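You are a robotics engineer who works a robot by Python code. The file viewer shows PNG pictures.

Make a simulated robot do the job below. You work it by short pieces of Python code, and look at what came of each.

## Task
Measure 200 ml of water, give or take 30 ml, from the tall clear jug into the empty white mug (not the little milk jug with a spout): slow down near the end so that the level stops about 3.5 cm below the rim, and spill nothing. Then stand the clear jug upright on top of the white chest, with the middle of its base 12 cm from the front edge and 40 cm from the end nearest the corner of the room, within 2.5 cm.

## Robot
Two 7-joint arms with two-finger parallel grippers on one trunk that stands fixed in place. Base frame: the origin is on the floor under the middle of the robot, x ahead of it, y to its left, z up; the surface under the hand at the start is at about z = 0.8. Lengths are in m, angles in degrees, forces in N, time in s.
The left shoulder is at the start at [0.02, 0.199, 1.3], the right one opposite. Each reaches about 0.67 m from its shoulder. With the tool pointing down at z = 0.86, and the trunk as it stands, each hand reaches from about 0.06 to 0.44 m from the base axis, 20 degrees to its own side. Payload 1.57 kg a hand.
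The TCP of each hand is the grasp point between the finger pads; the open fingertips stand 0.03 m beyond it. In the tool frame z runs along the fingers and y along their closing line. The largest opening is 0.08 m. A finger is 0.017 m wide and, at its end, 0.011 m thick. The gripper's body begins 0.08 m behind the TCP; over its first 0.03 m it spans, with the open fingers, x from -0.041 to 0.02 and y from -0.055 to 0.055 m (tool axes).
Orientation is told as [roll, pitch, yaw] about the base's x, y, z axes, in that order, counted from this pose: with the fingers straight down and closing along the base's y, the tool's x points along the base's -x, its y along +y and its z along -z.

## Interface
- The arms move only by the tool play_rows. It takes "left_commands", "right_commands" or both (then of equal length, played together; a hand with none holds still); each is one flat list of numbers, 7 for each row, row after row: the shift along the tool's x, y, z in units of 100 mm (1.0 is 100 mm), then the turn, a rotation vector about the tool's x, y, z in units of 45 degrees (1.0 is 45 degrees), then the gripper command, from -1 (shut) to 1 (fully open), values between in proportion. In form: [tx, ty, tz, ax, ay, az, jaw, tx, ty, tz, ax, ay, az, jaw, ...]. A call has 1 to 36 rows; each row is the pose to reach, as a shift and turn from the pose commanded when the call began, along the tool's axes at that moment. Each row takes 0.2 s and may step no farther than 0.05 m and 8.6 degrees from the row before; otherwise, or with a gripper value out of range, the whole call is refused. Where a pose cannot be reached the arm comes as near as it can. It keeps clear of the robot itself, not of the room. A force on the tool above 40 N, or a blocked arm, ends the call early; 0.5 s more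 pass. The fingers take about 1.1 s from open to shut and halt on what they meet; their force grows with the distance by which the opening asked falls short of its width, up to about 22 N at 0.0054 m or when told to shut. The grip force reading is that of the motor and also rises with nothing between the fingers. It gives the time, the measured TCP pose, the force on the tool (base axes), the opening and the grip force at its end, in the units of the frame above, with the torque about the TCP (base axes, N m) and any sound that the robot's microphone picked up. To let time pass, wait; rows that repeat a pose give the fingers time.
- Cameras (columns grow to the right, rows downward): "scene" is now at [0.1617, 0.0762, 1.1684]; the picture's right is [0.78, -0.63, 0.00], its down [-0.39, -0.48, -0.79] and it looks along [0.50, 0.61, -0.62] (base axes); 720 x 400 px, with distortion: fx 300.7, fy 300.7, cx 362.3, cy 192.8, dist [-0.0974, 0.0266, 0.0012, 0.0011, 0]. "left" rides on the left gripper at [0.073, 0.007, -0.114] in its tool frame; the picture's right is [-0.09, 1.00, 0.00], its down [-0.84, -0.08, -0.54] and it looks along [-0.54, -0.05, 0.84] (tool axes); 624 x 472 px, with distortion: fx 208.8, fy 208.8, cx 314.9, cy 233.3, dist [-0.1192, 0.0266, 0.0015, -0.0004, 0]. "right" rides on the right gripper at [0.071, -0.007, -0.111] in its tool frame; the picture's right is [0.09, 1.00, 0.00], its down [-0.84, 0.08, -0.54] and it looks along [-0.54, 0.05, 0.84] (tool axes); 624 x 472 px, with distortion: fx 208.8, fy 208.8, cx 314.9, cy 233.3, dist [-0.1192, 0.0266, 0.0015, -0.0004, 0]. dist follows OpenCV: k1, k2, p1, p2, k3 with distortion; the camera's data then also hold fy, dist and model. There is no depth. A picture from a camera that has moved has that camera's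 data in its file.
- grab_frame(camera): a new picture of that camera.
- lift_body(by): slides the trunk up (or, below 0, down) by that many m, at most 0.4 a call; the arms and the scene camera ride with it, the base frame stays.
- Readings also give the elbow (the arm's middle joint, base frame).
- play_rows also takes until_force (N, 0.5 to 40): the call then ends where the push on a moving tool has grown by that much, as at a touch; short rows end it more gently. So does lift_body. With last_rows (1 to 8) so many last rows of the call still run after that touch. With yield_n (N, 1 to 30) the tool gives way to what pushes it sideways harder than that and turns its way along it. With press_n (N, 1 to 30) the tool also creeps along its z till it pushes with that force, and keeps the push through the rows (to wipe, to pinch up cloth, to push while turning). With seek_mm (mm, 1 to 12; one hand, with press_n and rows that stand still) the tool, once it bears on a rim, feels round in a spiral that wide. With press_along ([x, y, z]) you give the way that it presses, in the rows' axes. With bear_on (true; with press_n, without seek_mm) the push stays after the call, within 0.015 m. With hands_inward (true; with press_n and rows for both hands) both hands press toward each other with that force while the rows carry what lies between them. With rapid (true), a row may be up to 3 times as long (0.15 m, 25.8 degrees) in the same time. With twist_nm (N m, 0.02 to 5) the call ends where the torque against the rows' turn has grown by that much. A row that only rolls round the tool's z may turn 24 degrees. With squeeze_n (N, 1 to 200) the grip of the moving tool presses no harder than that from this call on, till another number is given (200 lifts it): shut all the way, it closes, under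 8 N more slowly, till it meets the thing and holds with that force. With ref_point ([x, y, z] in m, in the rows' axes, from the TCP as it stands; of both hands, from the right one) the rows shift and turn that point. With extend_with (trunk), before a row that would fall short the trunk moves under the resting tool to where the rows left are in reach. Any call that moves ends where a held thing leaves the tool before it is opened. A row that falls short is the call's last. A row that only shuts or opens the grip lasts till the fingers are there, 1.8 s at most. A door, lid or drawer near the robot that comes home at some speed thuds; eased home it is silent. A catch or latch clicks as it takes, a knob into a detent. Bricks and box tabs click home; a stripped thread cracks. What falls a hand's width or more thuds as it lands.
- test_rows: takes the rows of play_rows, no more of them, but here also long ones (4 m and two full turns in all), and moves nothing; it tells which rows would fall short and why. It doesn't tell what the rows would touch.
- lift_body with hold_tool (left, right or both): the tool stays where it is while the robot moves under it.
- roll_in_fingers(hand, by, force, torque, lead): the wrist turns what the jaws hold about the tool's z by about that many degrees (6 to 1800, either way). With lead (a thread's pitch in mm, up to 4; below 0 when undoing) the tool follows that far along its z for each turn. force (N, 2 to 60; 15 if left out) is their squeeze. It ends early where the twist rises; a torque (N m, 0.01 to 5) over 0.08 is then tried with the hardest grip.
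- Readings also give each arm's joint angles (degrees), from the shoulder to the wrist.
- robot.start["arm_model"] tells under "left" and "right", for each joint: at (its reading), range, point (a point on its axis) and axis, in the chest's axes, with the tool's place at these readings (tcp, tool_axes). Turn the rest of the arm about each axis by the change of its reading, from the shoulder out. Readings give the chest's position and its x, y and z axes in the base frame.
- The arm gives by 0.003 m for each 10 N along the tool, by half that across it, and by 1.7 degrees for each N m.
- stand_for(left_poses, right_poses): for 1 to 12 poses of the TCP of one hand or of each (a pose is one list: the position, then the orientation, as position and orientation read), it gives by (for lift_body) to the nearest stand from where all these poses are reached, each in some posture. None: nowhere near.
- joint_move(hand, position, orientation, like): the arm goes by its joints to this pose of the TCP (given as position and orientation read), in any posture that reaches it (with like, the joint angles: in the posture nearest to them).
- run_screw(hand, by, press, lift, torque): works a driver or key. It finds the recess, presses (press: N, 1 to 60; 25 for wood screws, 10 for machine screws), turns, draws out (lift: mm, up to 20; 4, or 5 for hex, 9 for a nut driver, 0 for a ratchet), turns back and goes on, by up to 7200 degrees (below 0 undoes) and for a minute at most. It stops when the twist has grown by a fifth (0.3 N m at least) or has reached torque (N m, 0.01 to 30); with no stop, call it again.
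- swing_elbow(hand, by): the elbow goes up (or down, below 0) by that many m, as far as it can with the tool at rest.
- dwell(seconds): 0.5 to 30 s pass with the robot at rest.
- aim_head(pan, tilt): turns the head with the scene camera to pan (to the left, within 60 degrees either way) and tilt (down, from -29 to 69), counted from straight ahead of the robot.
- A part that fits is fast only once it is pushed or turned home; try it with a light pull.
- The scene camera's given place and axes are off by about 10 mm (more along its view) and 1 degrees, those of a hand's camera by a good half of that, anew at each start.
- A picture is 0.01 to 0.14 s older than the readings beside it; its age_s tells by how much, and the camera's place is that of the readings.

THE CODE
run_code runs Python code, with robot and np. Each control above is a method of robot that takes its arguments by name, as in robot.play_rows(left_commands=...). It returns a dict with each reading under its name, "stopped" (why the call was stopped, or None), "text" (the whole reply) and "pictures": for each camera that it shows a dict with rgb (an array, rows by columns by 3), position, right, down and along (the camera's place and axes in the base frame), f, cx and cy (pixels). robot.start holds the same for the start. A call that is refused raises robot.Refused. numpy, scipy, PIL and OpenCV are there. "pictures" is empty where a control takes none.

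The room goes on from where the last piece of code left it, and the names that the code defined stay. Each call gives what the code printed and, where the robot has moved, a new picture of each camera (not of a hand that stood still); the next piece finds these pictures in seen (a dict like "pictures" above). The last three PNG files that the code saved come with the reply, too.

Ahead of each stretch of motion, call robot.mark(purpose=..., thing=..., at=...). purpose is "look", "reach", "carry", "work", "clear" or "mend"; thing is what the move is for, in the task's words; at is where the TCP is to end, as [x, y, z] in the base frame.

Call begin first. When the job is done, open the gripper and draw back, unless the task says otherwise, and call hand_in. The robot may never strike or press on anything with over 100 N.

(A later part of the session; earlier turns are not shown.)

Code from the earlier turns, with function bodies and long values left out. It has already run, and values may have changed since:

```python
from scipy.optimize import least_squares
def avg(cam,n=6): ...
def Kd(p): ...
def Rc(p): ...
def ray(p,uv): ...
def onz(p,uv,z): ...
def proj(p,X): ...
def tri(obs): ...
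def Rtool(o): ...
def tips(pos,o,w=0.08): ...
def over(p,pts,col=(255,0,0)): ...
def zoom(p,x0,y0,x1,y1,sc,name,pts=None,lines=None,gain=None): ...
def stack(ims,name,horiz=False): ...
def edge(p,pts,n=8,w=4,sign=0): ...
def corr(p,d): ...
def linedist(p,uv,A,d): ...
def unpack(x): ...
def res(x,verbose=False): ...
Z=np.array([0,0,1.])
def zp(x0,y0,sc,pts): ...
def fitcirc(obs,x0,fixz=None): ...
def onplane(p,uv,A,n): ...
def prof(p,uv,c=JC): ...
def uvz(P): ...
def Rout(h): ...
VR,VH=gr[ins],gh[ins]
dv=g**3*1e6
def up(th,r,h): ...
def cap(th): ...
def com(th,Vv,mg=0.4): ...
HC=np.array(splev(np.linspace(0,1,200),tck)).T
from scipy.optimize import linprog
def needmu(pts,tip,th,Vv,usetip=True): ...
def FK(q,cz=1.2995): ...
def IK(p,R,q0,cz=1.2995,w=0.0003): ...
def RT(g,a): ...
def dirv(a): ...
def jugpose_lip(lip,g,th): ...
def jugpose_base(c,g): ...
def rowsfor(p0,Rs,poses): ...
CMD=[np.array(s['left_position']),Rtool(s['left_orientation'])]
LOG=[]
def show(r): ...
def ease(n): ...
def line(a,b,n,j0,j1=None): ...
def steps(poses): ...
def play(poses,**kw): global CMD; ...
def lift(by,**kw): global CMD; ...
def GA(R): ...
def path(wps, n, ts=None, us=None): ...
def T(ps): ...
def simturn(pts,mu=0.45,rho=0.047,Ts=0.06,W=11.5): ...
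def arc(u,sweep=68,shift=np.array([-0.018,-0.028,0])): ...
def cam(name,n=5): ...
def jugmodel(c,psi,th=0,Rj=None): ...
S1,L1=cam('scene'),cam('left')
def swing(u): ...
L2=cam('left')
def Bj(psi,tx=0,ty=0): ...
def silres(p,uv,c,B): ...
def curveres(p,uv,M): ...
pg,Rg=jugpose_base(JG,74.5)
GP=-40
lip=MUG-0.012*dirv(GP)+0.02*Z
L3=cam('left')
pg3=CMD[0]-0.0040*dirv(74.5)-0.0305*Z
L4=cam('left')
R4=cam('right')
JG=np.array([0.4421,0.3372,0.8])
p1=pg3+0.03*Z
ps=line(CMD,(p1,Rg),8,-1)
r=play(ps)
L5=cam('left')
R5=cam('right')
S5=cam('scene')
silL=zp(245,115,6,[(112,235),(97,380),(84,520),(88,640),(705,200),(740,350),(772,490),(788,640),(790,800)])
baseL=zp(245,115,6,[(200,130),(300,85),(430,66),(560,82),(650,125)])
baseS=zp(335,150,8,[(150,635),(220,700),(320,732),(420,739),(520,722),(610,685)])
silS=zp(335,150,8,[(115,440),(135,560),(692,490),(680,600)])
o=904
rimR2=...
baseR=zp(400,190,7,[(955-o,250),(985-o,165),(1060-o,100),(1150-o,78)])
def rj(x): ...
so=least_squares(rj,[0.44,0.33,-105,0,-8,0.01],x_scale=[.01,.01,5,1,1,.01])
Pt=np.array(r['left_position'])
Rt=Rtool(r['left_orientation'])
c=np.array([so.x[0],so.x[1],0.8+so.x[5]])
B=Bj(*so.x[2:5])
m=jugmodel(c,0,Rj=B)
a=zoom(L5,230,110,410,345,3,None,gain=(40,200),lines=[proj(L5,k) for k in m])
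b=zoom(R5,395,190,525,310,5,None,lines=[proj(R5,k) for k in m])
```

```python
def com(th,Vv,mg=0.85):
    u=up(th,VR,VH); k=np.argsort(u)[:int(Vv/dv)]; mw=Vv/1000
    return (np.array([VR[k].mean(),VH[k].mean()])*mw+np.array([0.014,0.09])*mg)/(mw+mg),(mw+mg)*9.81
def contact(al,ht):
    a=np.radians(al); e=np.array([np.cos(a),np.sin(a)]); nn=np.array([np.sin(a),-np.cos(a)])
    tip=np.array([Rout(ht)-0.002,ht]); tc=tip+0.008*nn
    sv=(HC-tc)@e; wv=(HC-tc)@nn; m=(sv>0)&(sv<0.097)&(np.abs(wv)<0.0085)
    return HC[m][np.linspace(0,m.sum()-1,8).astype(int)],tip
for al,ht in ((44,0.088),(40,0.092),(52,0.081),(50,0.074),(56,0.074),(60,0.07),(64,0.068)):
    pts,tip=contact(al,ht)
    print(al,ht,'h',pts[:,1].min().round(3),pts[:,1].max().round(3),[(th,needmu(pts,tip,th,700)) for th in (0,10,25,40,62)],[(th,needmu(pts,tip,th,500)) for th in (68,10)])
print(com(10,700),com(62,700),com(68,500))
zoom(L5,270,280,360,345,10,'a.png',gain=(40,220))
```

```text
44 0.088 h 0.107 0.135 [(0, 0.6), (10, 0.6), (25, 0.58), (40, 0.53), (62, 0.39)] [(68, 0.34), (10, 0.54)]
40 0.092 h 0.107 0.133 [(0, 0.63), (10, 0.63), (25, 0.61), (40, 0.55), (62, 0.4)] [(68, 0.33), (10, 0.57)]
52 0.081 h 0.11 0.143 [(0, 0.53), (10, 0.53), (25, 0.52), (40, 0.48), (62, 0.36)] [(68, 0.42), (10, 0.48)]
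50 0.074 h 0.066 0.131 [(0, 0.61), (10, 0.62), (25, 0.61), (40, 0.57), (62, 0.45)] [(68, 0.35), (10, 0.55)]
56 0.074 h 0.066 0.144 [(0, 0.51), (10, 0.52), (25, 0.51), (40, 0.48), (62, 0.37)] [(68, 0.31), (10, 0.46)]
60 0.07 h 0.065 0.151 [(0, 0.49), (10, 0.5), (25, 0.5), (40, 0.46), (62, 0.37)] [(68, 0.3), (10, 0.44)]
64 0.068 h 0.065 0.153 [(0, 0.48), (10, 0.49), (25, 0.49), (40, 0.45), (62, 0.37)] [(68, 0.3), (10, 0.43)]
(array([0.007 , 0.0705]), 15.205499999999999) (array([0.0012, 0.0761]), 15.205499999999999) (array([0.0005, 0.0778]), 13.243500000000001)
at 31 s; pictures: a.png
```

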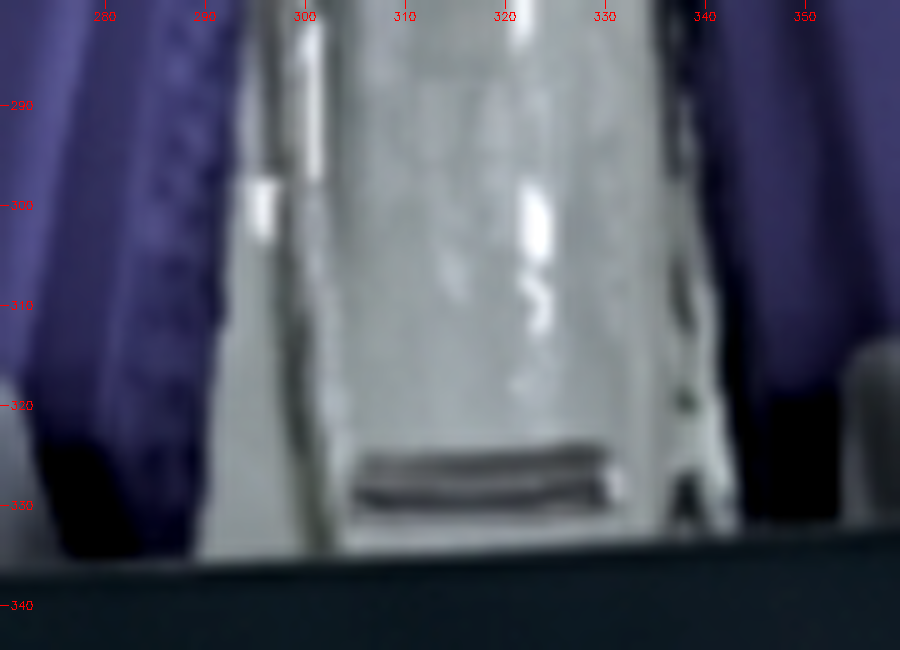

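```python
p2=CMD[0]+0.02*Z
ps=line(CMD,(p2,Rg),6,-1)+[(p2,Rg,-1)]*4
r=play(ps); print(CMD[0]); print(r['text'][:400])
L6=cam('left'); R6=cam('right'); S6=cam('scene')
a=zoom(L5,230,100,410,345,4,None,gain=(40,200)); b=zoom(L6,230,100,410,345,4,None,gain=(40,200)); stack([a,b],'a.png',True)
a=zoom(R5,400,180,560,320,5,None); b=zoom(R6,400,180,560,320,5,None); stack([a,b],'b.png',True)
```

```text
t 33.1 stop None pos [0.4182, 0.261, 0.9455] ori [0.2, -37.3, 74.4] F [-0.7, 1.1, -11.0] M [-0.4, 0.14, 0.02] w 0.0209 gf 22.0 q [33.2, 1.3, -17.9, 67.7, -26.7, -98.0, 84.9] chest [-0.0007, 0.0001, 1.2896]
[0.4186 0.261  0.9492]
clock: 33.1
left_position: [0.4182, 0.261, 0.9455]
left_orientation: [0.2, -37.3, 74.4]
left_contact_force: [-0.7, 1.1, -11.0]
left_mean force: [-0.52, 0.46, -12.33]
left_moment: [-0.4, 0.14, 0.02]
left_width: 0.0209
left_grasp_force: 22.0
left_joint angles: [33.2, 1.3, -17.9, 67.7, -26.7, -98.0, 84.9]
left_elbow: [0.1725, 0.1936, 1.105]
right_position: [0.2937, 0.0235, 1.1479]
right_orientation:
at 33 s; pictures: scene, left, a.png, b.png
```

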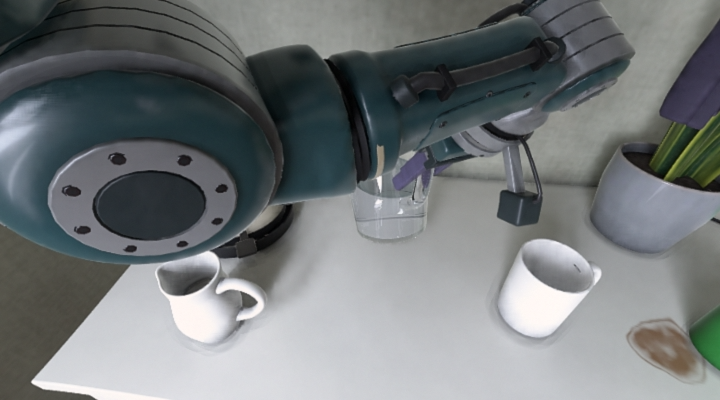

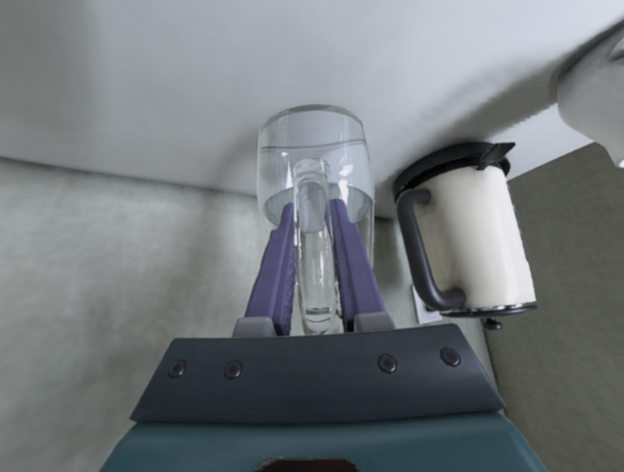

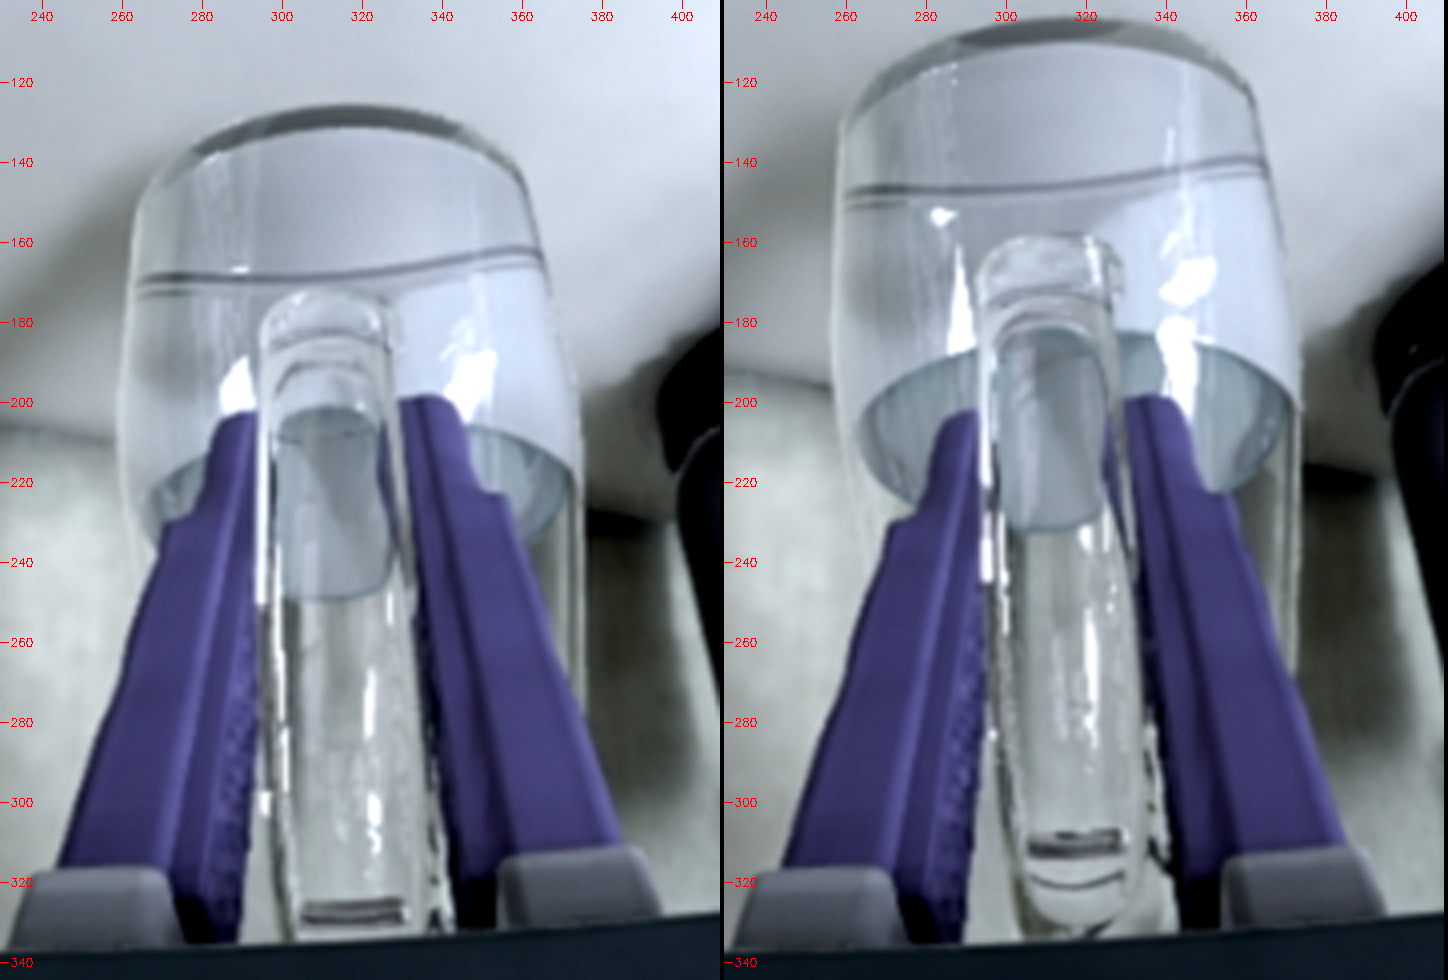

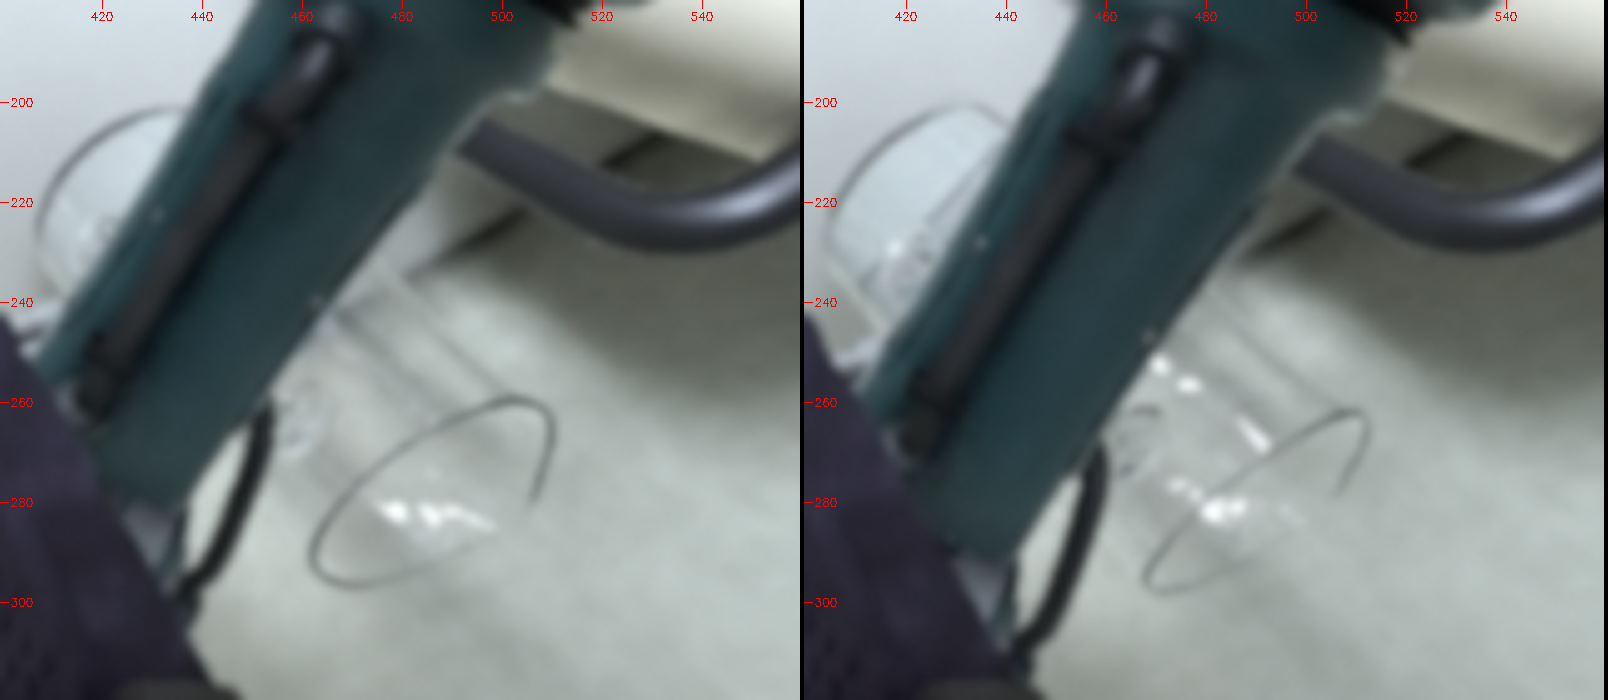

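```python
a=zoom(L6,245,95,395,245,6,None,gain=(40,200)); b=zoom(R6,400,190,520,305,7,None); stack([a,b],'a.png',True)
zoom(S6,335,140,465,250,8,'b.png')
```

```text
at 33 s; pictures: a.png, b.png
```

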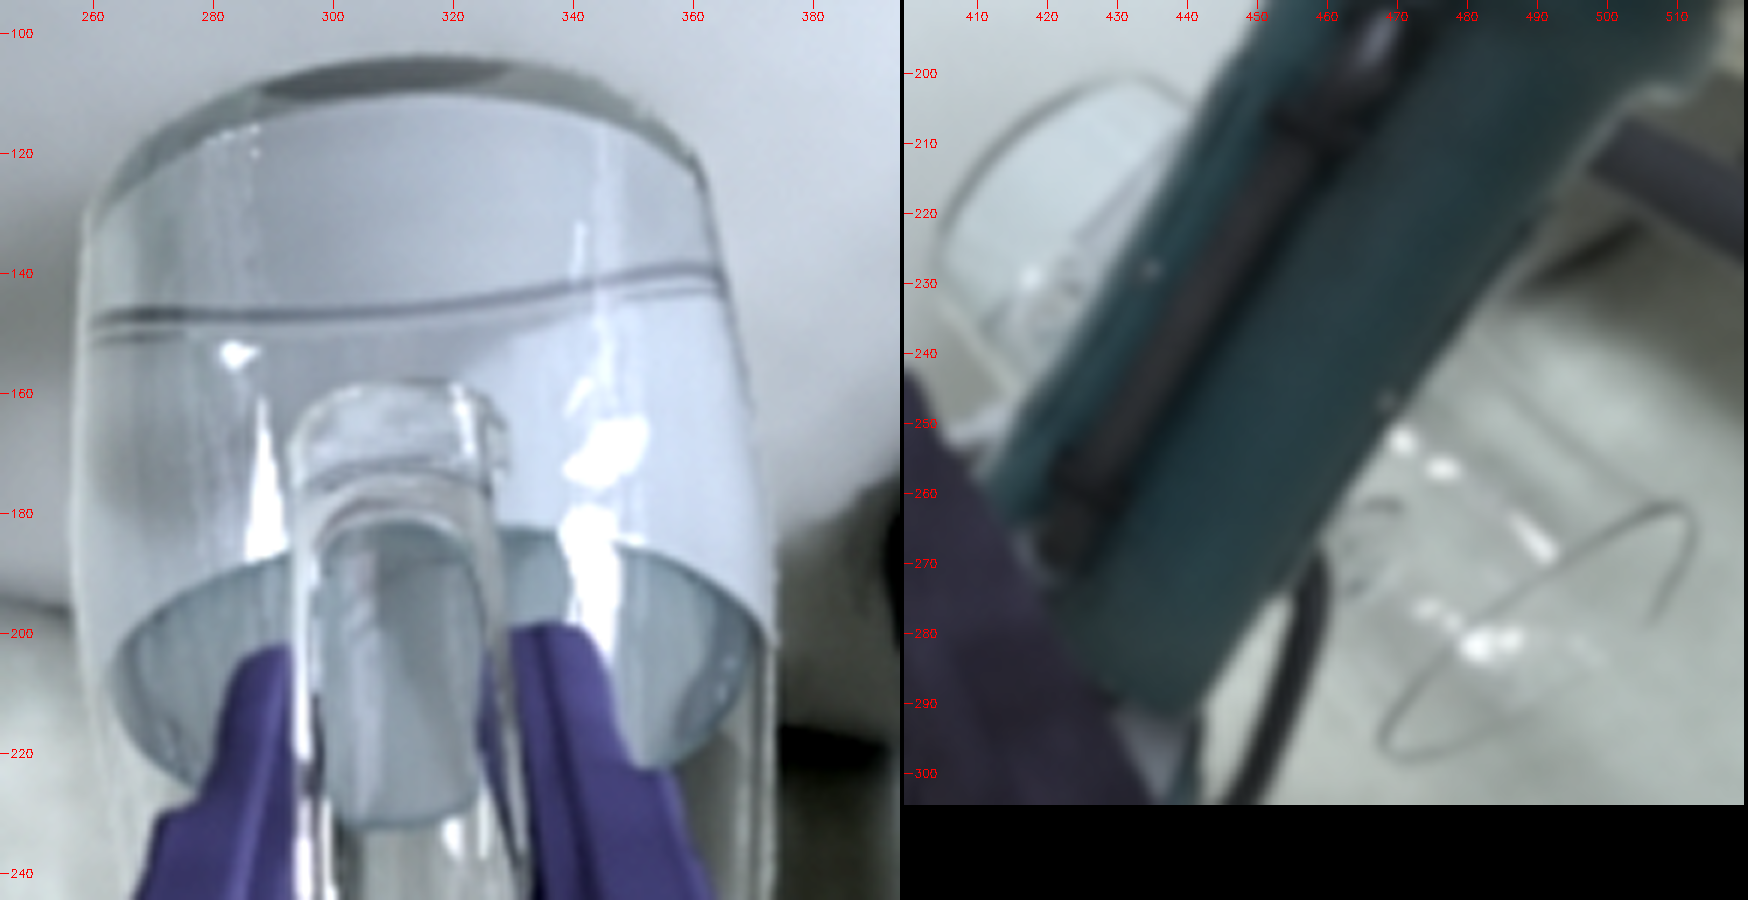

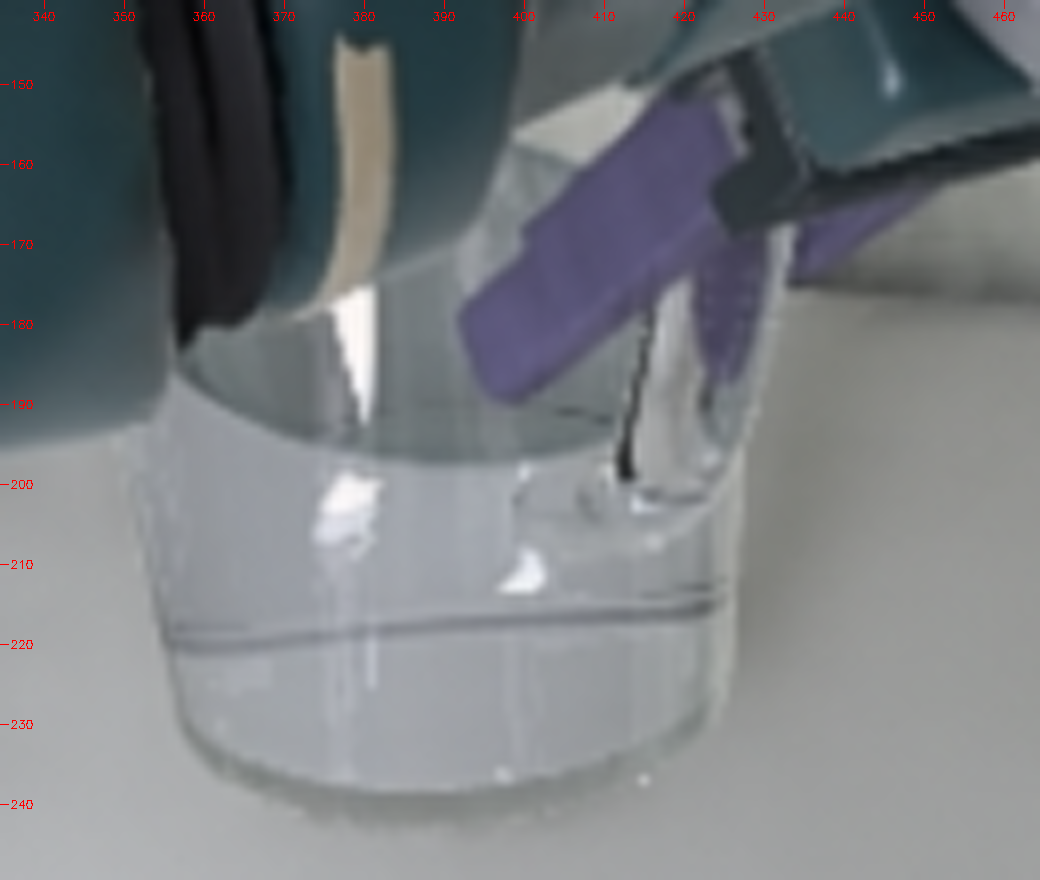

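```python
so5=so.x.copy()
silL=zp(245,95,6,[(85,220),(72,380),(68,520),(76,660),(708,180),(745,370),(770,520),(778,700)])
baseL=zp(245,95,6,[(150,145),(260,85),(420,56),(560,72),(660,118)])
baseS=zp(335,140,8,[(185,745),(260,800),(380,827),(500,820),(620,785),(705,742)])
silS=zp(335,140,8,[(135,500),(160,640),(745,500),(738,650)])
rimR2=zp(400,190,7,[(1382-o,745),(1420-o,683),(1500-o,607),(1600-o,535),(1670-o,506),(1692-o,530),(1655-o,615),(1410-o,759),(1470-o,742)])
baseR=zp(400,190,7,[(940-o,250),(975-o,180),(1050-o,108),(1125-o,76)])
def rj(x):
    c=np.array([x[0],x[1],0.8+x[5]]); B=Bj(x[2],x[3],x[4]); m=jugmodel(c,0,Rj=B)
    return np.r_[silres(L6,silL,c,B)*0.7,silres(S6,silS,c,B)*0.7,curveres(S6,baseS,m[2]),curveres(L6,baseL,m[2])*0.7,curveres(R6,rimR2,m[0]),curveres(R6,baseR,m[2]),curveres(L6,[(310.5,175),(313,240),(317,300)],m[1]),x[3]/3]
so=least_squares(rj,[0.43,0.31,-105,0,-18,0.018],x_scale=[.01,.01,5,1,1,.01]); print(so.x,np.round(so.fun,1))
Pt=np.array(r['left_position']); Rt=Rtool(r['left_orientation']); c=np.array([so.x[0],so.x[1],0.8+so.x[5]]); B=Bj(*so.x[2:5])
print('tcp in jug',(Pt-c)@B,'alpha rel',np.degrees(np.arcsin(-(Rt[:,2]@B)[2])))
for sy in(-1,1):
    q=(Pt+Rt@np.array([-0.008,sy*0.011,0.03])-c)@B; print(q,'gap',np.hypot(*q[:2])-Rout(q[2]))
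m=jugmodel(c,0,Rj=B); k=np.argmin(m[2][:,2]); print('lowest',m[2][k])
f=dirv(74.5)
for mg in (0.6,0.85,1.4):
    cm,W=com(-so.x[4],700,mg); G=c+B@np.array([cm[0],0,cm[1]]); a_=(G-Pt)@f; b_=(m[2][k]-Pt)@f
    Nf=(12.3*a_-0.42)/(b_-a_); print(mg,W,'lever com',a_,'edge',b_,'Nf',Nf,'W',12.3+Nf)
```

```text
[   0.4307    0.3064 -105.041    -0.1342  -17.5657    0.0161] [ 1.6 -0.3  0.4  0.8  1.1 -0.7  0.  -0.  -0.2 -0.  -0.1  0.5  1.6  1.7
  1.8  1.4  0.8  1.6  1.5  1.2  0.9  0.9  0.6  0.7  0.2  0.4  0.   0.4
  0.5  1.3  0.1  0.4  0.8  1.1  0.8  0.2  0.4  0.1  0.3 -0. ]
tcp in jug [ 0.0839 -0.0006  0.1091] alpha rel 35.13336843420451
[0.0549 0.0106 0.0984] gap -0.00027595687122899254
[ 0.0547 -0.0114  0.0984] gap -0.0002512548312220142
lowest [0.4443 0.3572 0.8016]
0.6 12.752999999999998 lever com 0.06259323087002437 edge 0.09964599148314851 Nf 9.443202987076917 W 21.74320298707692
0.85 15.205499999999999 lever com 0.062320370280736795 edge 0.09964599148314851 Nf 9.284254174199024 W 21.584254174199025
1.4 20.601 lever com 0.061948760144849895 edge 0.09964599148314851 Nf 9.07148184737452 W 21.37148184737452
at 33 s; pictures: none, as the robot has not moved
```

```python
robot.mark(purpose='mend',thing='grip on the handle of the clear jug',at=[float(v) for v in CMD[0]])
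r=robot.dwell(seconds=2.5); show(r); print(r['text'][:330])
L7=cam('left')
a=zoom(L6,230,90,410,345,3,None,gain=(40,200)); b=zoom(L7,230,90,410,345,3,None,gain=(40,200))
d=dict(L7); d['rgb']=np.clip(128+3*(L7['rgb'].astype(int)-L6['rgb'].astype(int)),0,255).astype(np.uint8)
stack([a,b,zoom(d,230,90,410,345,3,None)],'a.png',True)
```

```text
t 35.6 stop None pos [0.4182, 0.261, 0.9456] ori [0.2, -37.4, 74.4] F [-0.2, 1.3, -10.5] M [-0.36, 0.17, 0.04] w 0.0209 gf 22.3 q [33.2, 1.3, -18.0, 67.7, -26.8, -98.0, 85.0] chest [-0.0007, 0.0001, 1.2896]
clock: 35.6
left_position: [0.4182, 0.261, 0.9456]
left_orientation: [0.2, -37.4, 74.4]
left_contact_force: [-0.2, 1.3, -10.5]
left_mean force: [-0.09, 1.22, -11.5]
left_moment: [-0.36, 0.17, 0.04]
left_width: 0.0209
left_grasp_force: 22.3
left_joint angles: [33.2, 1.3, -18.0, 67.7, -26.8, -98.0, 85.0]
left_elbow: [0.1725, 0.193
at 36 s; pictures: scene, a.png
```

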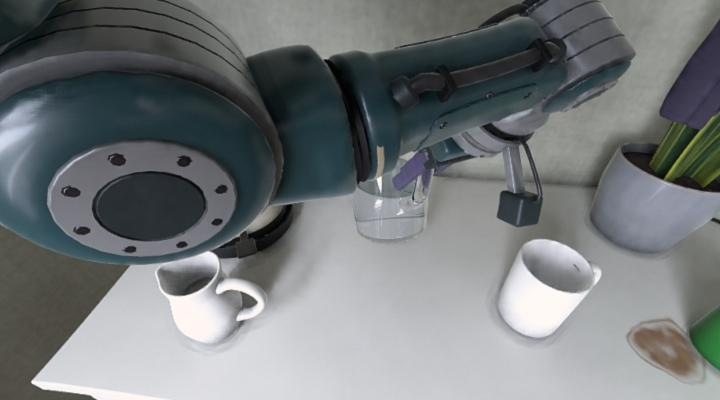

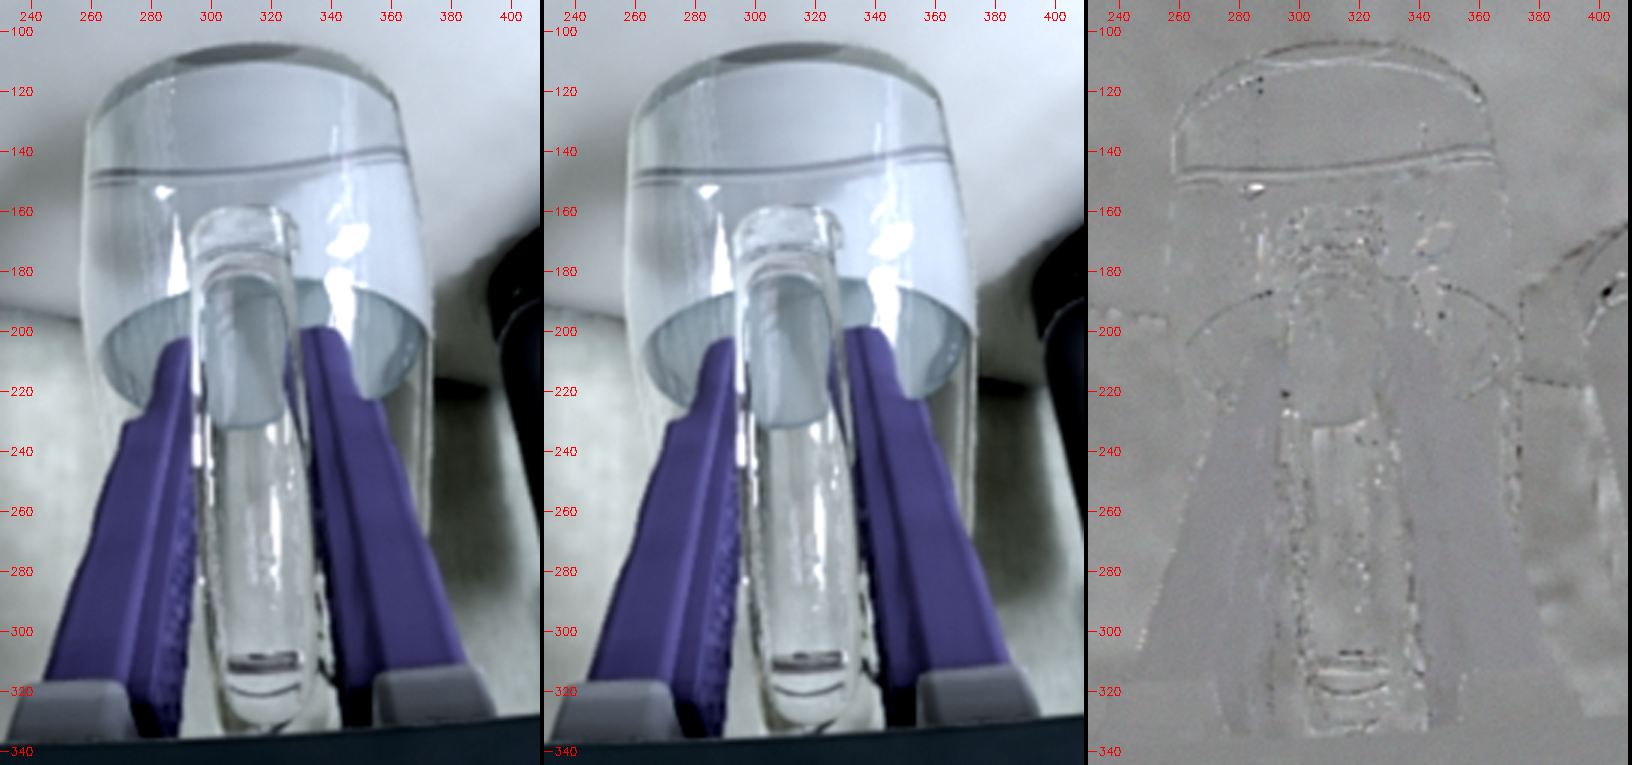

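```python
tang=np.gradient(HC,axis=0); tang/=np.linalg.norm(tang,axis=1,keepdims=True); nor=np.c_[tang[:,1],-tang[:,0]]
def patch(tcp,al,band=0.003,k=10,smax=0.097):
    a=np.radians(al); e=np.array([np.cos(a),np.sin(a)]); nn=np.array([np.sin(a),-np.cos(a)])
    tc=np.array(tcp)-0.03*e
    P=np.concatenate([HC[:,None,:]+nor[:,None,:]*b for b in np.linspace(-band,band,5)],1).reshape(-1,2)
    sv=(P-tc)@e; wv=(P-tc)@nn; m=(sv>0)&(sv<smax)&(np.abs(wv)<0.0085)&(P[:,0]>0.055)
    P=P[m]; P=P[np.argsort(sv[m])]
    return np.array([c.mean(0) for c in np.array_split(P,min(k,len(P)))]),tc-0.008*nn,sv[m]
dirs=np.array([(np.cos(a),np.sin(a)) for a in np.linspace(0,2*np.pi,16,endpoint=False)])
def needC(pts,tip,ref,Fj,Mj,mut):
    # friction budget (N) needed to apply force Fj and moment Mj (about ref) to the jug
    k=len(pts); cols=[[d[0],d[1],(p[0]-ref[0])*d[1]-(p[1]-ref[1])*d[0]] for p in pts for d in dirs]
    sl=(Rout(tip[1]+0.004)-Rout(tip[1]-0.004))/0.008; n_=-np.array([1,-sl])/np.hypot(1,sl); t_=np.array([-n_[1],n_[0]])
    for sg in(-1,1): d=n_+sg*mut*t_; cols.append([d[0],d[1],(tip[0]-ref[0])*d[1]-(tip[1]-ref[1])*d[0]])
    cols.append([0,0,0]); Aub=np.c_[np.kron(np.eye(k),np.ones(16)),np.zeros((k,2)),-np.ones(k)/k]
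    c=np.zeros(len(cols)); c[-1]=1
    q=linprog(c,A_ub=Aub,b_ub=np.zeros(k),A_eq=np.array(cols).T,b_eq=[Fj[0],Fj[1],Mj]); return round(q.fun,1) if q.status==0 else 99
def wr(th,Fup,Fback): t=np.radians(th); return Fup*np.array([np.sin(t),np.cos(t)])+Fback*np.array([np.cos(t),-np.sin(t)])
states=[((0.0825,0.1028),44,9.8,14.5,0.4,0.86),((0.0839,0.1091),35.1,17.6,11.5,1.15,0.41)]
for band in (0.0,0.003,0.006):
  for mut in (0.0,0.15,0.3,0.6,1.0):
    out=[]
    for tcp,al,th,Fu,Fb,M in states:
        pts,tip,sv=patch(tcp,al,band); out.append(needC(pts,tip,tcp,wr(th,Fu,Fb),-M,mut))
    print(band,mut,out)
for tcp,al,*_ in states: pts,tip,sv=patch(tcp,al); print(sv.min(),sv.max(),pts[[0,-1]],tip)
```

```text
0.0 0.0 [45.1, 37.9]
0.0 0.15 [36.3, 28.5]
0.0 0.3 [30.5, 23.3]
0.0 0.6 [23.5, 17.7]
0.0 1.0 [18.5, 14.2]
0.003 0.0 [44.6, 36.7]
0.003 0.15 [36.0, 28.0]
0.003 0.3 [30.4, 23.0]
0.003 0.6 [23.4, 17.6]
0.003 1.0 [18.4, 14.1]
0.006 0.0 [44.0, 35.5]
0.006 0.15 [36.0, 27.6]
0.006 0.3 [30.5, 22.8]
0.006 0.6 [23.6, 17.6]
0.006 1.0 [18.6, 14.1]
0.036673808388256846 0.07118542398242969 [[0.0955 0.1057]
 [0.1056 0.1338]] [0.0554 0.0877]
0.03834097339910758 0.06359380909221655 [[0.0971 0.1103]
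 [0.1057 0.1324]] [0.0548 0.0984]
at 36 s; pictures: none, as the robot has not moved
```

```python
def tcp_for(al,ht,pen=0.002):
    a=np.radians(al); e=np.array([np.cos(a),np.sin(a)]); nn=np.array([np.sin(a),-np.cos(a)])
    return np.array([Rout(ht)-pen,ht])+0.008*nn+0.03*e
COMS={(th,Vv):com(th,Vv) for th,Vv in ((0,700),(20,700),(40,700),(50,700),(62,700),(68,500),(0,500))}
def table(al,ht,mut,sel=None):
    tcp=tcp_for(al,ht); pts,tip,sv=patch(tcp,al,k=8)
    if sel=='upper': pts=pts[pts[:,1]>0.1]
    if sel=='lower': pts=pts[pts[:,1]<0.1]
    if len(pts)==0: return None
    return [needC(pts,tip,cm,wr(th,W,0),0,mut) for (th,Vv),(cm,W) in COMS.items()]
print(list(COMS))
for al in (52,56,60,64,68,72):
    for ht in (0.05,0.06,0.068,0.074,0.08):
        tcp=tcp_for(al,ht); pts,tip,sv=patch(tcp,al,k=8)
        a=np.radians(al); e=np.array([np.cos(a),np.sin(a)]); nn=np.array([np.sin(a),-np.cos(a)])
        Hout=np.r_[HC+0.007*nor,HC-0.007*nor,[[0.05,0.209]]]; w=(Hout-tcp)@nn; clear=0.08-((Hout-tcp)@e)[(w>-0.045)&(w<0.024)].max()
        print(al,ht,'h',np.round(pts[:,1]*1000).astype(int),'palm',round(clear,3),'.3',table(al,ht,0.3),'.6',table(al,ht,0.6)[::6])
```

```text
[(0, 700), (20, 700), (40, 700), (50, 700), (62, 700), (68, 500), (0, 500)]
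52 0.05 h [ 66  71  75  79  83  88  93 101] palm -0.012 .3 [28.9, 31.3, 30.1, 28.4, 25.8, 21.0, 24.8] .6 [23.7, 20.3]
52 0.06 h [ 64  69  74  81  88  96 105 114] palm -0.007 .3 [32.3, 33.6, 31.0, 28.6, 25.2, 20.0, 27.8] .6 [26.6, 22.8]
52 0.068 h [ 66  70  78  88  96 105 115 124] palm -0.002 .3 [33.5, 33.7, 30.1, 27.1, 23.2, 18.1, 28.7] .6 [27.4, 23.6]
52 0.074 h [ 69  83  98 105 112 119 125 132] palm 0.003 .3 [29.9, 29.6, 25.9, 23.1, 19.2, 14.8, 25.7] .6 [24.1, 20.7]
52 0.08 h [106 113 118 122 127 131 135 140] palm 0.007 .3 [27.9, 27.0, 23.0, 20.2, 16.3, 16.0, 24.0] .6 [21.8, 18.8]
56 0.05 h [ 66  72  77  84  90  97 105 114] palm -0.018 .3 [25.8, 27.9, 26.8, 25.1, 22.7, 18.4, 22.2] .6 [21.1, 18.2]
56 0.06 h [ 65  70  77  85  94 104 114 125] palm -0.011 .3 [28.8, 29.9, 27.6, 25.4, 22.3, 17.8, 24.8] .6 [23.9, 20.5]
56 0.068 h [ 66  71  82  95 106 115 125 135] palm -0.005 .3 [28.9, 29.1, 26.0, 23.5, 20.0, 15.6, 24.8] .6 [24.0, 20.6]
56 0.074 h [ 70  97 112 119 124 130 136 142] palm -0.0 .3 [25.7, 25.5, 22.4, 20.0, 16.7, 13.3, 22.1] .6 [20.6, 17.8]
56 0.08 h [117 124 128 132 136 140 144 149] palm 0.005 .3 [24.6, 24.0, 20.7, 18.2, 17.0, 26.7, 21.2] .6 [19.6, 16.9]
60 0.05 h [ 66  73  80  88  97 106 116 126] palm -0.022 .3 [23.8, 25.6, 24.5, 23.0, 20.6, 16.7, 20.5] .6 [19.5, 16.8]
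60 0.06 h [ 65  70  78  90 102 113 124 136] palm -0.015 .3 [26.1, 27.1, 24.9, 22.9, 20.0, 15.9, 22.4] .6 [21.6, 18.5]
60 0.068 h [ 66  71  86 110 121 129 137 145] palm -0.008 .3 [24.8, 25.1, 22.5, 20.4, 17.3, 13.8, 21.4] .6 [20.5, 17.6]
60 0.074 h [ 71 119 127 132 137 142 146 152] palm -0.003 .3 [22.3, 22.3, 19.8, 17.7, 15.4, 17.0, 19.2] .6 [18.3, 15.8]
60 0.08 h [128 134 138 142 145 149 152 156] palm 0.002 .3 [22.4, 22.0, 19.1, 16.8, 30.0, 42.9, 19.4] .6 [17.9, 15.4]
64 0.05 h [ 66  72  80  89  98 108 119 130] palm -0.026 .3 [23.3, 25.1, 24.0, 22.5, 20.1, 16.3, 20.1] .6 [19.1, 16.4]
64 0.06 h [ 64  68  75  88 108 122 131 140] palm -0.017 .3 [24.7, 25.6, 23.6, 21.6, 18.9, 15.0, 21.2] .6 [20.6, 17.7]
64 0.068 h [ 66  68  78 126 134 140 145 151] palm -0.01 .3 [22.7, 23.0, 20.7, 18.6, 16.1, 13.3, 19.6] .6 [18.9, 16.3]
64 0.074 h [ 81 134 140 144 147 151 155 158] palm -0.005 .3 [20.6, 20.8, 18.5, 16.5, 19.9, 25.6, 17.8] .6 [16.8, 14.5]
64 0.08 h [139 145 148 151 154 158 160 164] palm 0.001 .3 [20.8, 20.5, 17.7, 15.6, 51.8, 66.3, 18.0] .6 [16.8, 14.5]
68 0.05 h [ 65  69  74  81  91 108 123 132] palm -0.029 .3 [23.5, 25.3, 24.2, 22.8, 20.5, 16.6, 20.2] .6 [19.5, 16.8]
68 0.06 h [ 63  66  68  71  77 120 138 143] palm -0.019 .3 [26.2, 27.2, 25.1, 23.2, 20.4, 16.3, 22.5] .6 [22.6, 19.4]
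68 0.068 h [ 65  67  69  83 141 146 150 153] palm -0.012 .3 [22.8, 23.0, 20.7, 18.7, 16.3, 13.5, 19.6] .6 [19.6, 16.8]
68 0.074 h [ 70 144 149 151 154 156 158 160] palm -0.007 .3 [19.8, 19.9, 17.7, 15.9, 24.1, 30.1, 17.1] .6 [16.1, 13.9]
68 0.08 h [149 154 157 159 161 163 166 167] palm -0.001 .3 [19.7, 19.4, 16.8, 24.0, 87.6, 105.7, 17.0] .6 [16.1, 14.0]
72 0.05 h [ 63  66  68  70  72  75  80 109] palm -0.031 .3 [32.7, 35.7, 34.7, 32.9, 30.2, 24.7, 28.1] .6 [27.9, 23.9]
72 0.06 h [ 62  64  66  67  68  70  73 113] palm -0.021 .3 [52.1, 54.2, 50.3, 46.6, 41.7, 33.5, 44.5] .6 [44.8, 38.2]
72 0.068 h [ 66  66  67  68  70  72 143 155] palm -0.014 .3 [36.4, 36.3, 32.2, 29.0, 25.0, 19.6, 31.1] .6 [32.1, 27.4]
72 0.074 h [ 70 121 156 158 159 160 161 162] palm -0.008 .3 [19.3, 19.5, 17.4, 15.6, 24.4, 29.3, 16.7] .6 [15.9, 13.7]
72 0.08 h [158 161 163 165 166 167 168 169] palm -0.002 .3 [18.8, 18.5, 16.1, 58.8, 176.2, 202.8, 16.3] .6 [15.7, 13.6]
at 36 s; pictures: none, as the robot has not moved
```

```python
for n,p in (('L3',L3),('L4',L4),('L5',L5),('L6',L6),('L7',L7)):
    print(n,p['position'],np.degrees(np.arcsin(-p['along'][2])).round(2),p['age_s'])
for q in LOG[-5:]:
    print(q['clock'],q['left_position'],q['left_orientation'],q['left_contact_force'],q['left_moment'],q.get('left_mean force'))
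a=zoom(L2,270,130,370,345,5,None,gain=(40,200)); b=zoom(L4,270,130,370,345,5,None,gain=(40,200)); c=zoom(L7,270,130,370,345,5,None,gain=(40,200)); stack([a,b,c],'a.png',True)
zoom(S1,415,10,490,135,8,'b.png',gain=(70,170))
```

```text
L3 [0.3772 0.148  0.9394] 18.78 0.12
L4 [0.3809 0.1439 0.944 ] 19.3 0.119
L5 [0.3801 0.145  0.9722] 21.01 0.128
L6 [0.3805 0.1457 0.991 ] 19.87 0.105
L7 [0.38   0.145  0.9903] 19.87 0.13
25.8 [0.4212, 0.2636, 0.9309] [-0.1, -38.3, 74.6] [-1.2, -4.1, 0.8] [-0.03, 0.01, 0.04] [-0.78, -3.81, 0.41]
29.0 [0.4191, 0.2596, 0.8995] [-0.1, -37.7, 74.5] [0.9, -1.7, -0.1] [0.01, -0.1, 0.0] [0.9, -2.05, 0.32]
31.1 [0.4176, 0.2598, 0.9245] [0.2, -36.2, 74.5] [0.6, 0.3, -15.5] [-0.82, 0.25, 0.01] None
33.1 [0.4182, 0.261, 0.9455] [0.2, -37.3, 74.4] [-0.7, 1.1, -11.0] [-0.4, 0.14, 0.02] [-0.52, 0.46, -12.33]
35.6 [0.4182, 0.261, 0.9456] [0.2, -37.4, 74.4] [-0.2, 1.3, -10.5] [-0.36, 0.17, 0.04] [-0.09, 1.22, -11.5]
at 36 s; pictures: a.png, b.png
```

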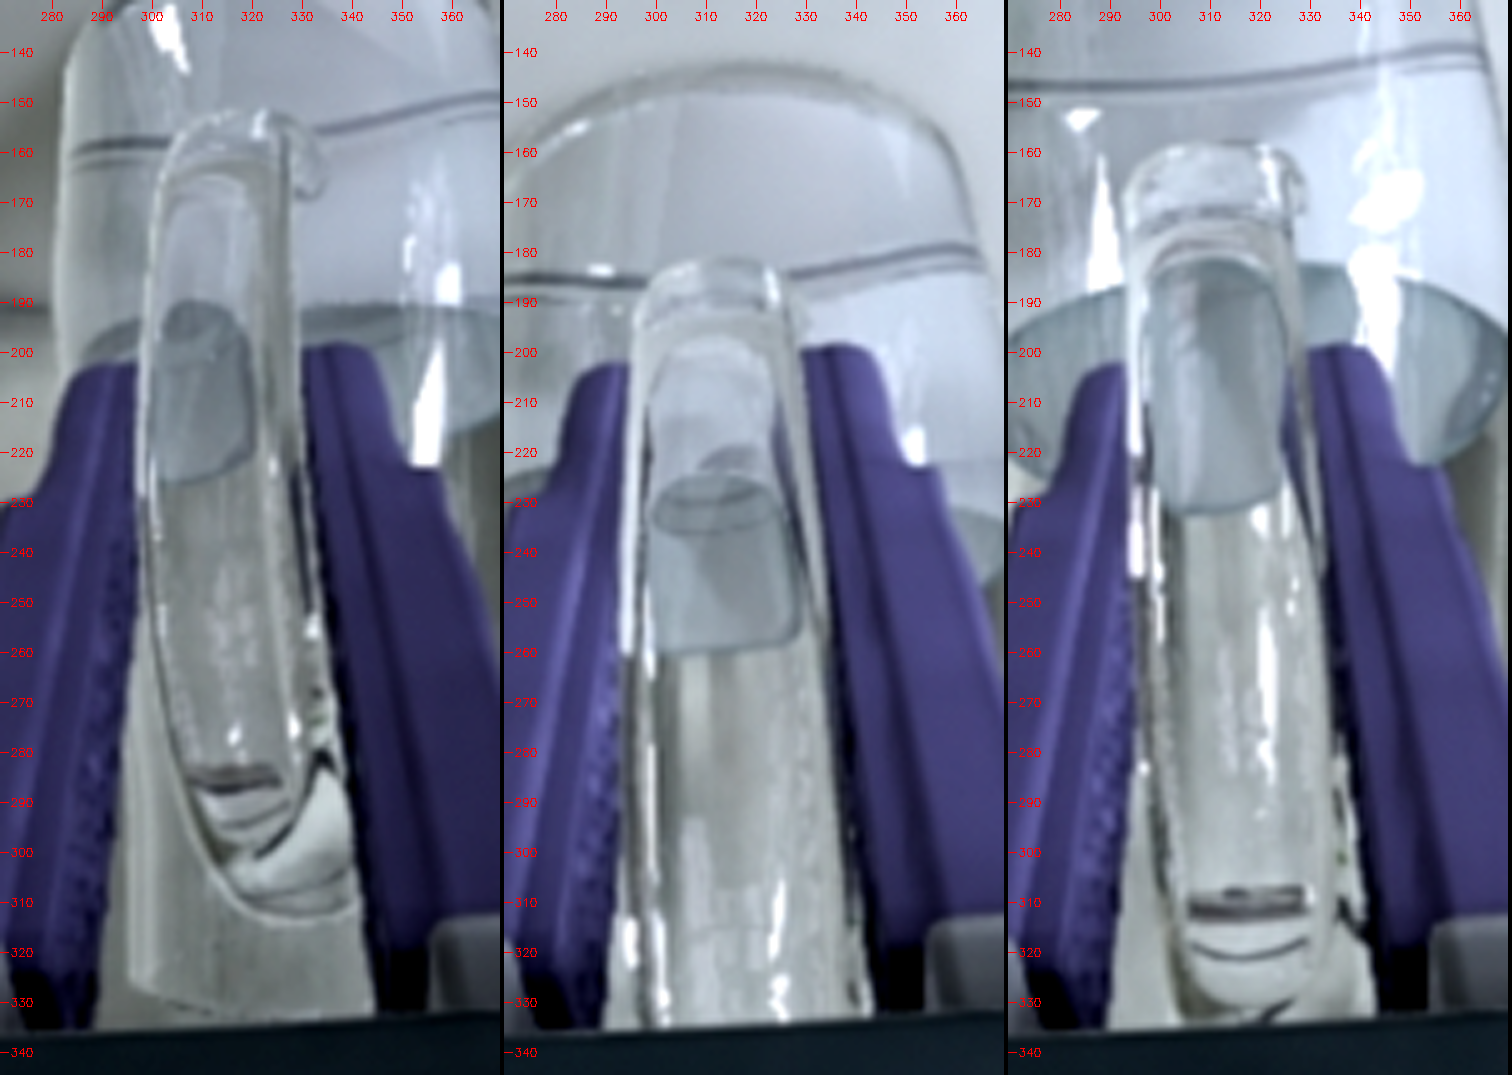

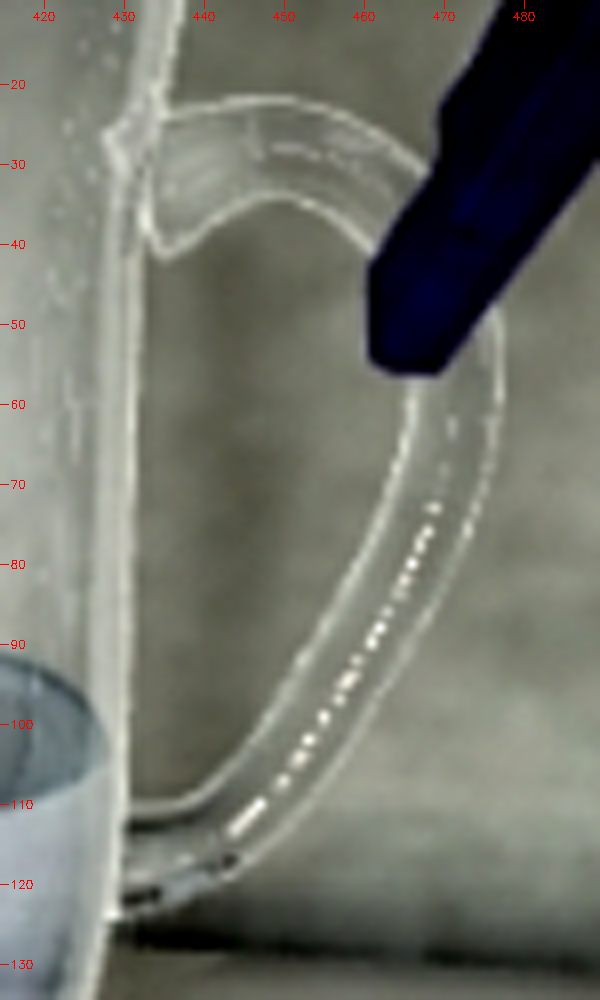

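```python
Pt=np.array(r['left_position']); Rt=Rtool(r['left_orientation'])
pin0=Pt-0.021*Rt[:,2]; print('pin in jug',(pin0-c)@B)
pinh=((pin0-c)@B)[2]
pin1=pin0-0.025*dirv(74.5); pin1[2]=0.8+pinh-0.001
R1=RT(74.5,55); p1=pin1+0.021*R1[:,2]
ps=line(CMD,(p1,R1),11,-1); print(p1,steps(ps),T(ps))
robot.mark(purpose='mend',thing='set the clear jug flat to grip its handle anew',at=[float(v) for v in p1])
r=play(ps)
L8=cam('left'); R8=cam('right'); S8=cam('scene')
JG=np.r_[(pin1+0.102*dirv(74.8))[:2],0.8]; print(JG); m=jugmodel(JG,-105.2)
a=zoom(L8,230,100,410,345,4,None,gain=(40,200),lines=[proj(L8,k) for k in m]); b=zoom(R8,395,190,525,310,6,None,lines=[proj(R8,k) for k in m]); stack([a,b],'a.png',True)
zoom(S8,335,150,465,260,7,'b.png',lines=[proj(S8,k) for k in m])
```

```text
pin in jug [[[ 129.9052  -93.9506 -208.1668]
  [ 129.9052  -93.9506 -208.1668]
  [ 129.9052  -93.9506 -208.1668]
  ...
  [ 185.902  -144.9237 -306.7827]
  [ 185.902  -144.9237 -306.7827]
  [ 185.902  -144.9237 -306.7827]]

 [[ 129.9052  -93.9506 -208.1668]
  [ 129.9052  -93.9506 -208.1668]
  [ 129.9052  -93.9506 -208.1668]
  ...
  [ 185.902  -144.9237 -306.7827]
  [ 185.902  -144.9237 -306.7827]
  [ 185.902  -144.9237 -306.7827]]

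 [[ 129.9052  -93.9506 -208.1668]
  [ 129.9052  -93.9506 -208.1668]
  [ 129.9052  -93.9506 -208.1668]
  ...
  [ 185.902  -144.9237 -306.7827]
  [ 185.902  -144.9237 -306.7827]
  [ 185.902  -144.9237 -306.7827]]

 ...

 [[  15.7373   -3.7159  -38.5956]
  [  15.7373   -3.7159  -38.5956]
  [  15.7373   -3.7159  -38.5956]
  ...
  [  19.9034  -10.1234  -48.3212]
  [  19.9034  -10.1234  -48.3212]
  [  19.9034  -10.1234  -48.3212]]

 [[  15.7373   -3.7159  -38.5956]
  [  15.7373   -3.7159  -38.5956]
  [  15.7373   -3.7159  -38.5956]
  ...
  [  19.9034  -10.1234  -48.3212]
  [  20.1505  -11.089   -48.4017]
  [  20.1505  -11.089   -48.4017]]

 [[  15.7373   -3.7159  -38.5956]
  [  15.7373   -3.7159  -38.5956]
  [  15.7373   -3.7159  -38.5956]
  ...
  [  19.9034  -10.1234  -48.3212]
  [  20.1505  -11.089   -48.4017]
  [  20.1505  -11.089   -48.4017]]]
Traceback (most recent call last):
  File "code44", line 5, in <module>
    pin1=pin0-0.025*dirv(74.5); pin1[2]=0.8+pinh-0.001
                                ~~~~^^^
ValueError: setting an array element with a sequence.
at 36 s; pictures: none, as the robot has not moved
```

```python
cj=np.array([so.x[0],so.x[1],0.8+so.x[5]]); B=Bj(*so.x[2:5])
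pinj=(pin0-cj)@B; print('pin in jug',pinj); assert 0.11<pinj[2]<0.135
pin1=pin0-0.025*dirv(74.5); pin1[2]=0.8+pinj[2]-0.002
R1=RT(74.5,55); p1=pin1+0.021*R1[:,2]
ps=line(CMD,(p1,R1),11,-1); tt=T(ps); print(p1,steps(ps),tt); assert 'every row' in tt
robot.mark(purpose='mend',thing='set the clear jug flat to grip its handle anew',at=[float(v) for v in p1])
r=play(ps)
L8=cam('left'); R8=cam('right'); S8=cam('scene')
JG=np.r_[(pin1+pinj[0]*dirv(74.8))[:2],0.8]; print(JG); m=jugmodel(JG,-105.2)
a=zoom(L8,230,100,410,345,4,None,gain=(40,200),lines=[proj(L8,k) for k in m]); b=zoom(R8,395,190,525,310,6,None,lines=[proj(R8,k) for k in m]); stack([a,b],'a.png',True)
_=zoom(S8,335,150,465,260,7,'b.png',lines=[proj(S8,k) for k in m])
```

```text
pin in jug [ 0.1012 -0.0007  0.1213]
[0.4114 0.2362 0.9021] (np.float64(0.007642275152139908), np.float64(0.4269445148198548)) every row is in reach
t 38.1 stop None pos [0.4118, 0.2338, 0.9042] ori [0.0, -35.8, 74.3] F [-3.2, -2.6, 5.1] M [0.36, -0.19, -0.01] w 0.0208 gf 22.3 q [32.0, -2.5, -18.9, 59.0, -27.9, -91.1, 91.3] chest [0.0003, -0.0005, 1.2893]
[0.4347 0.3222 0.8   ]
at 38 s; pictures: scene, left, a.png, b.png
```

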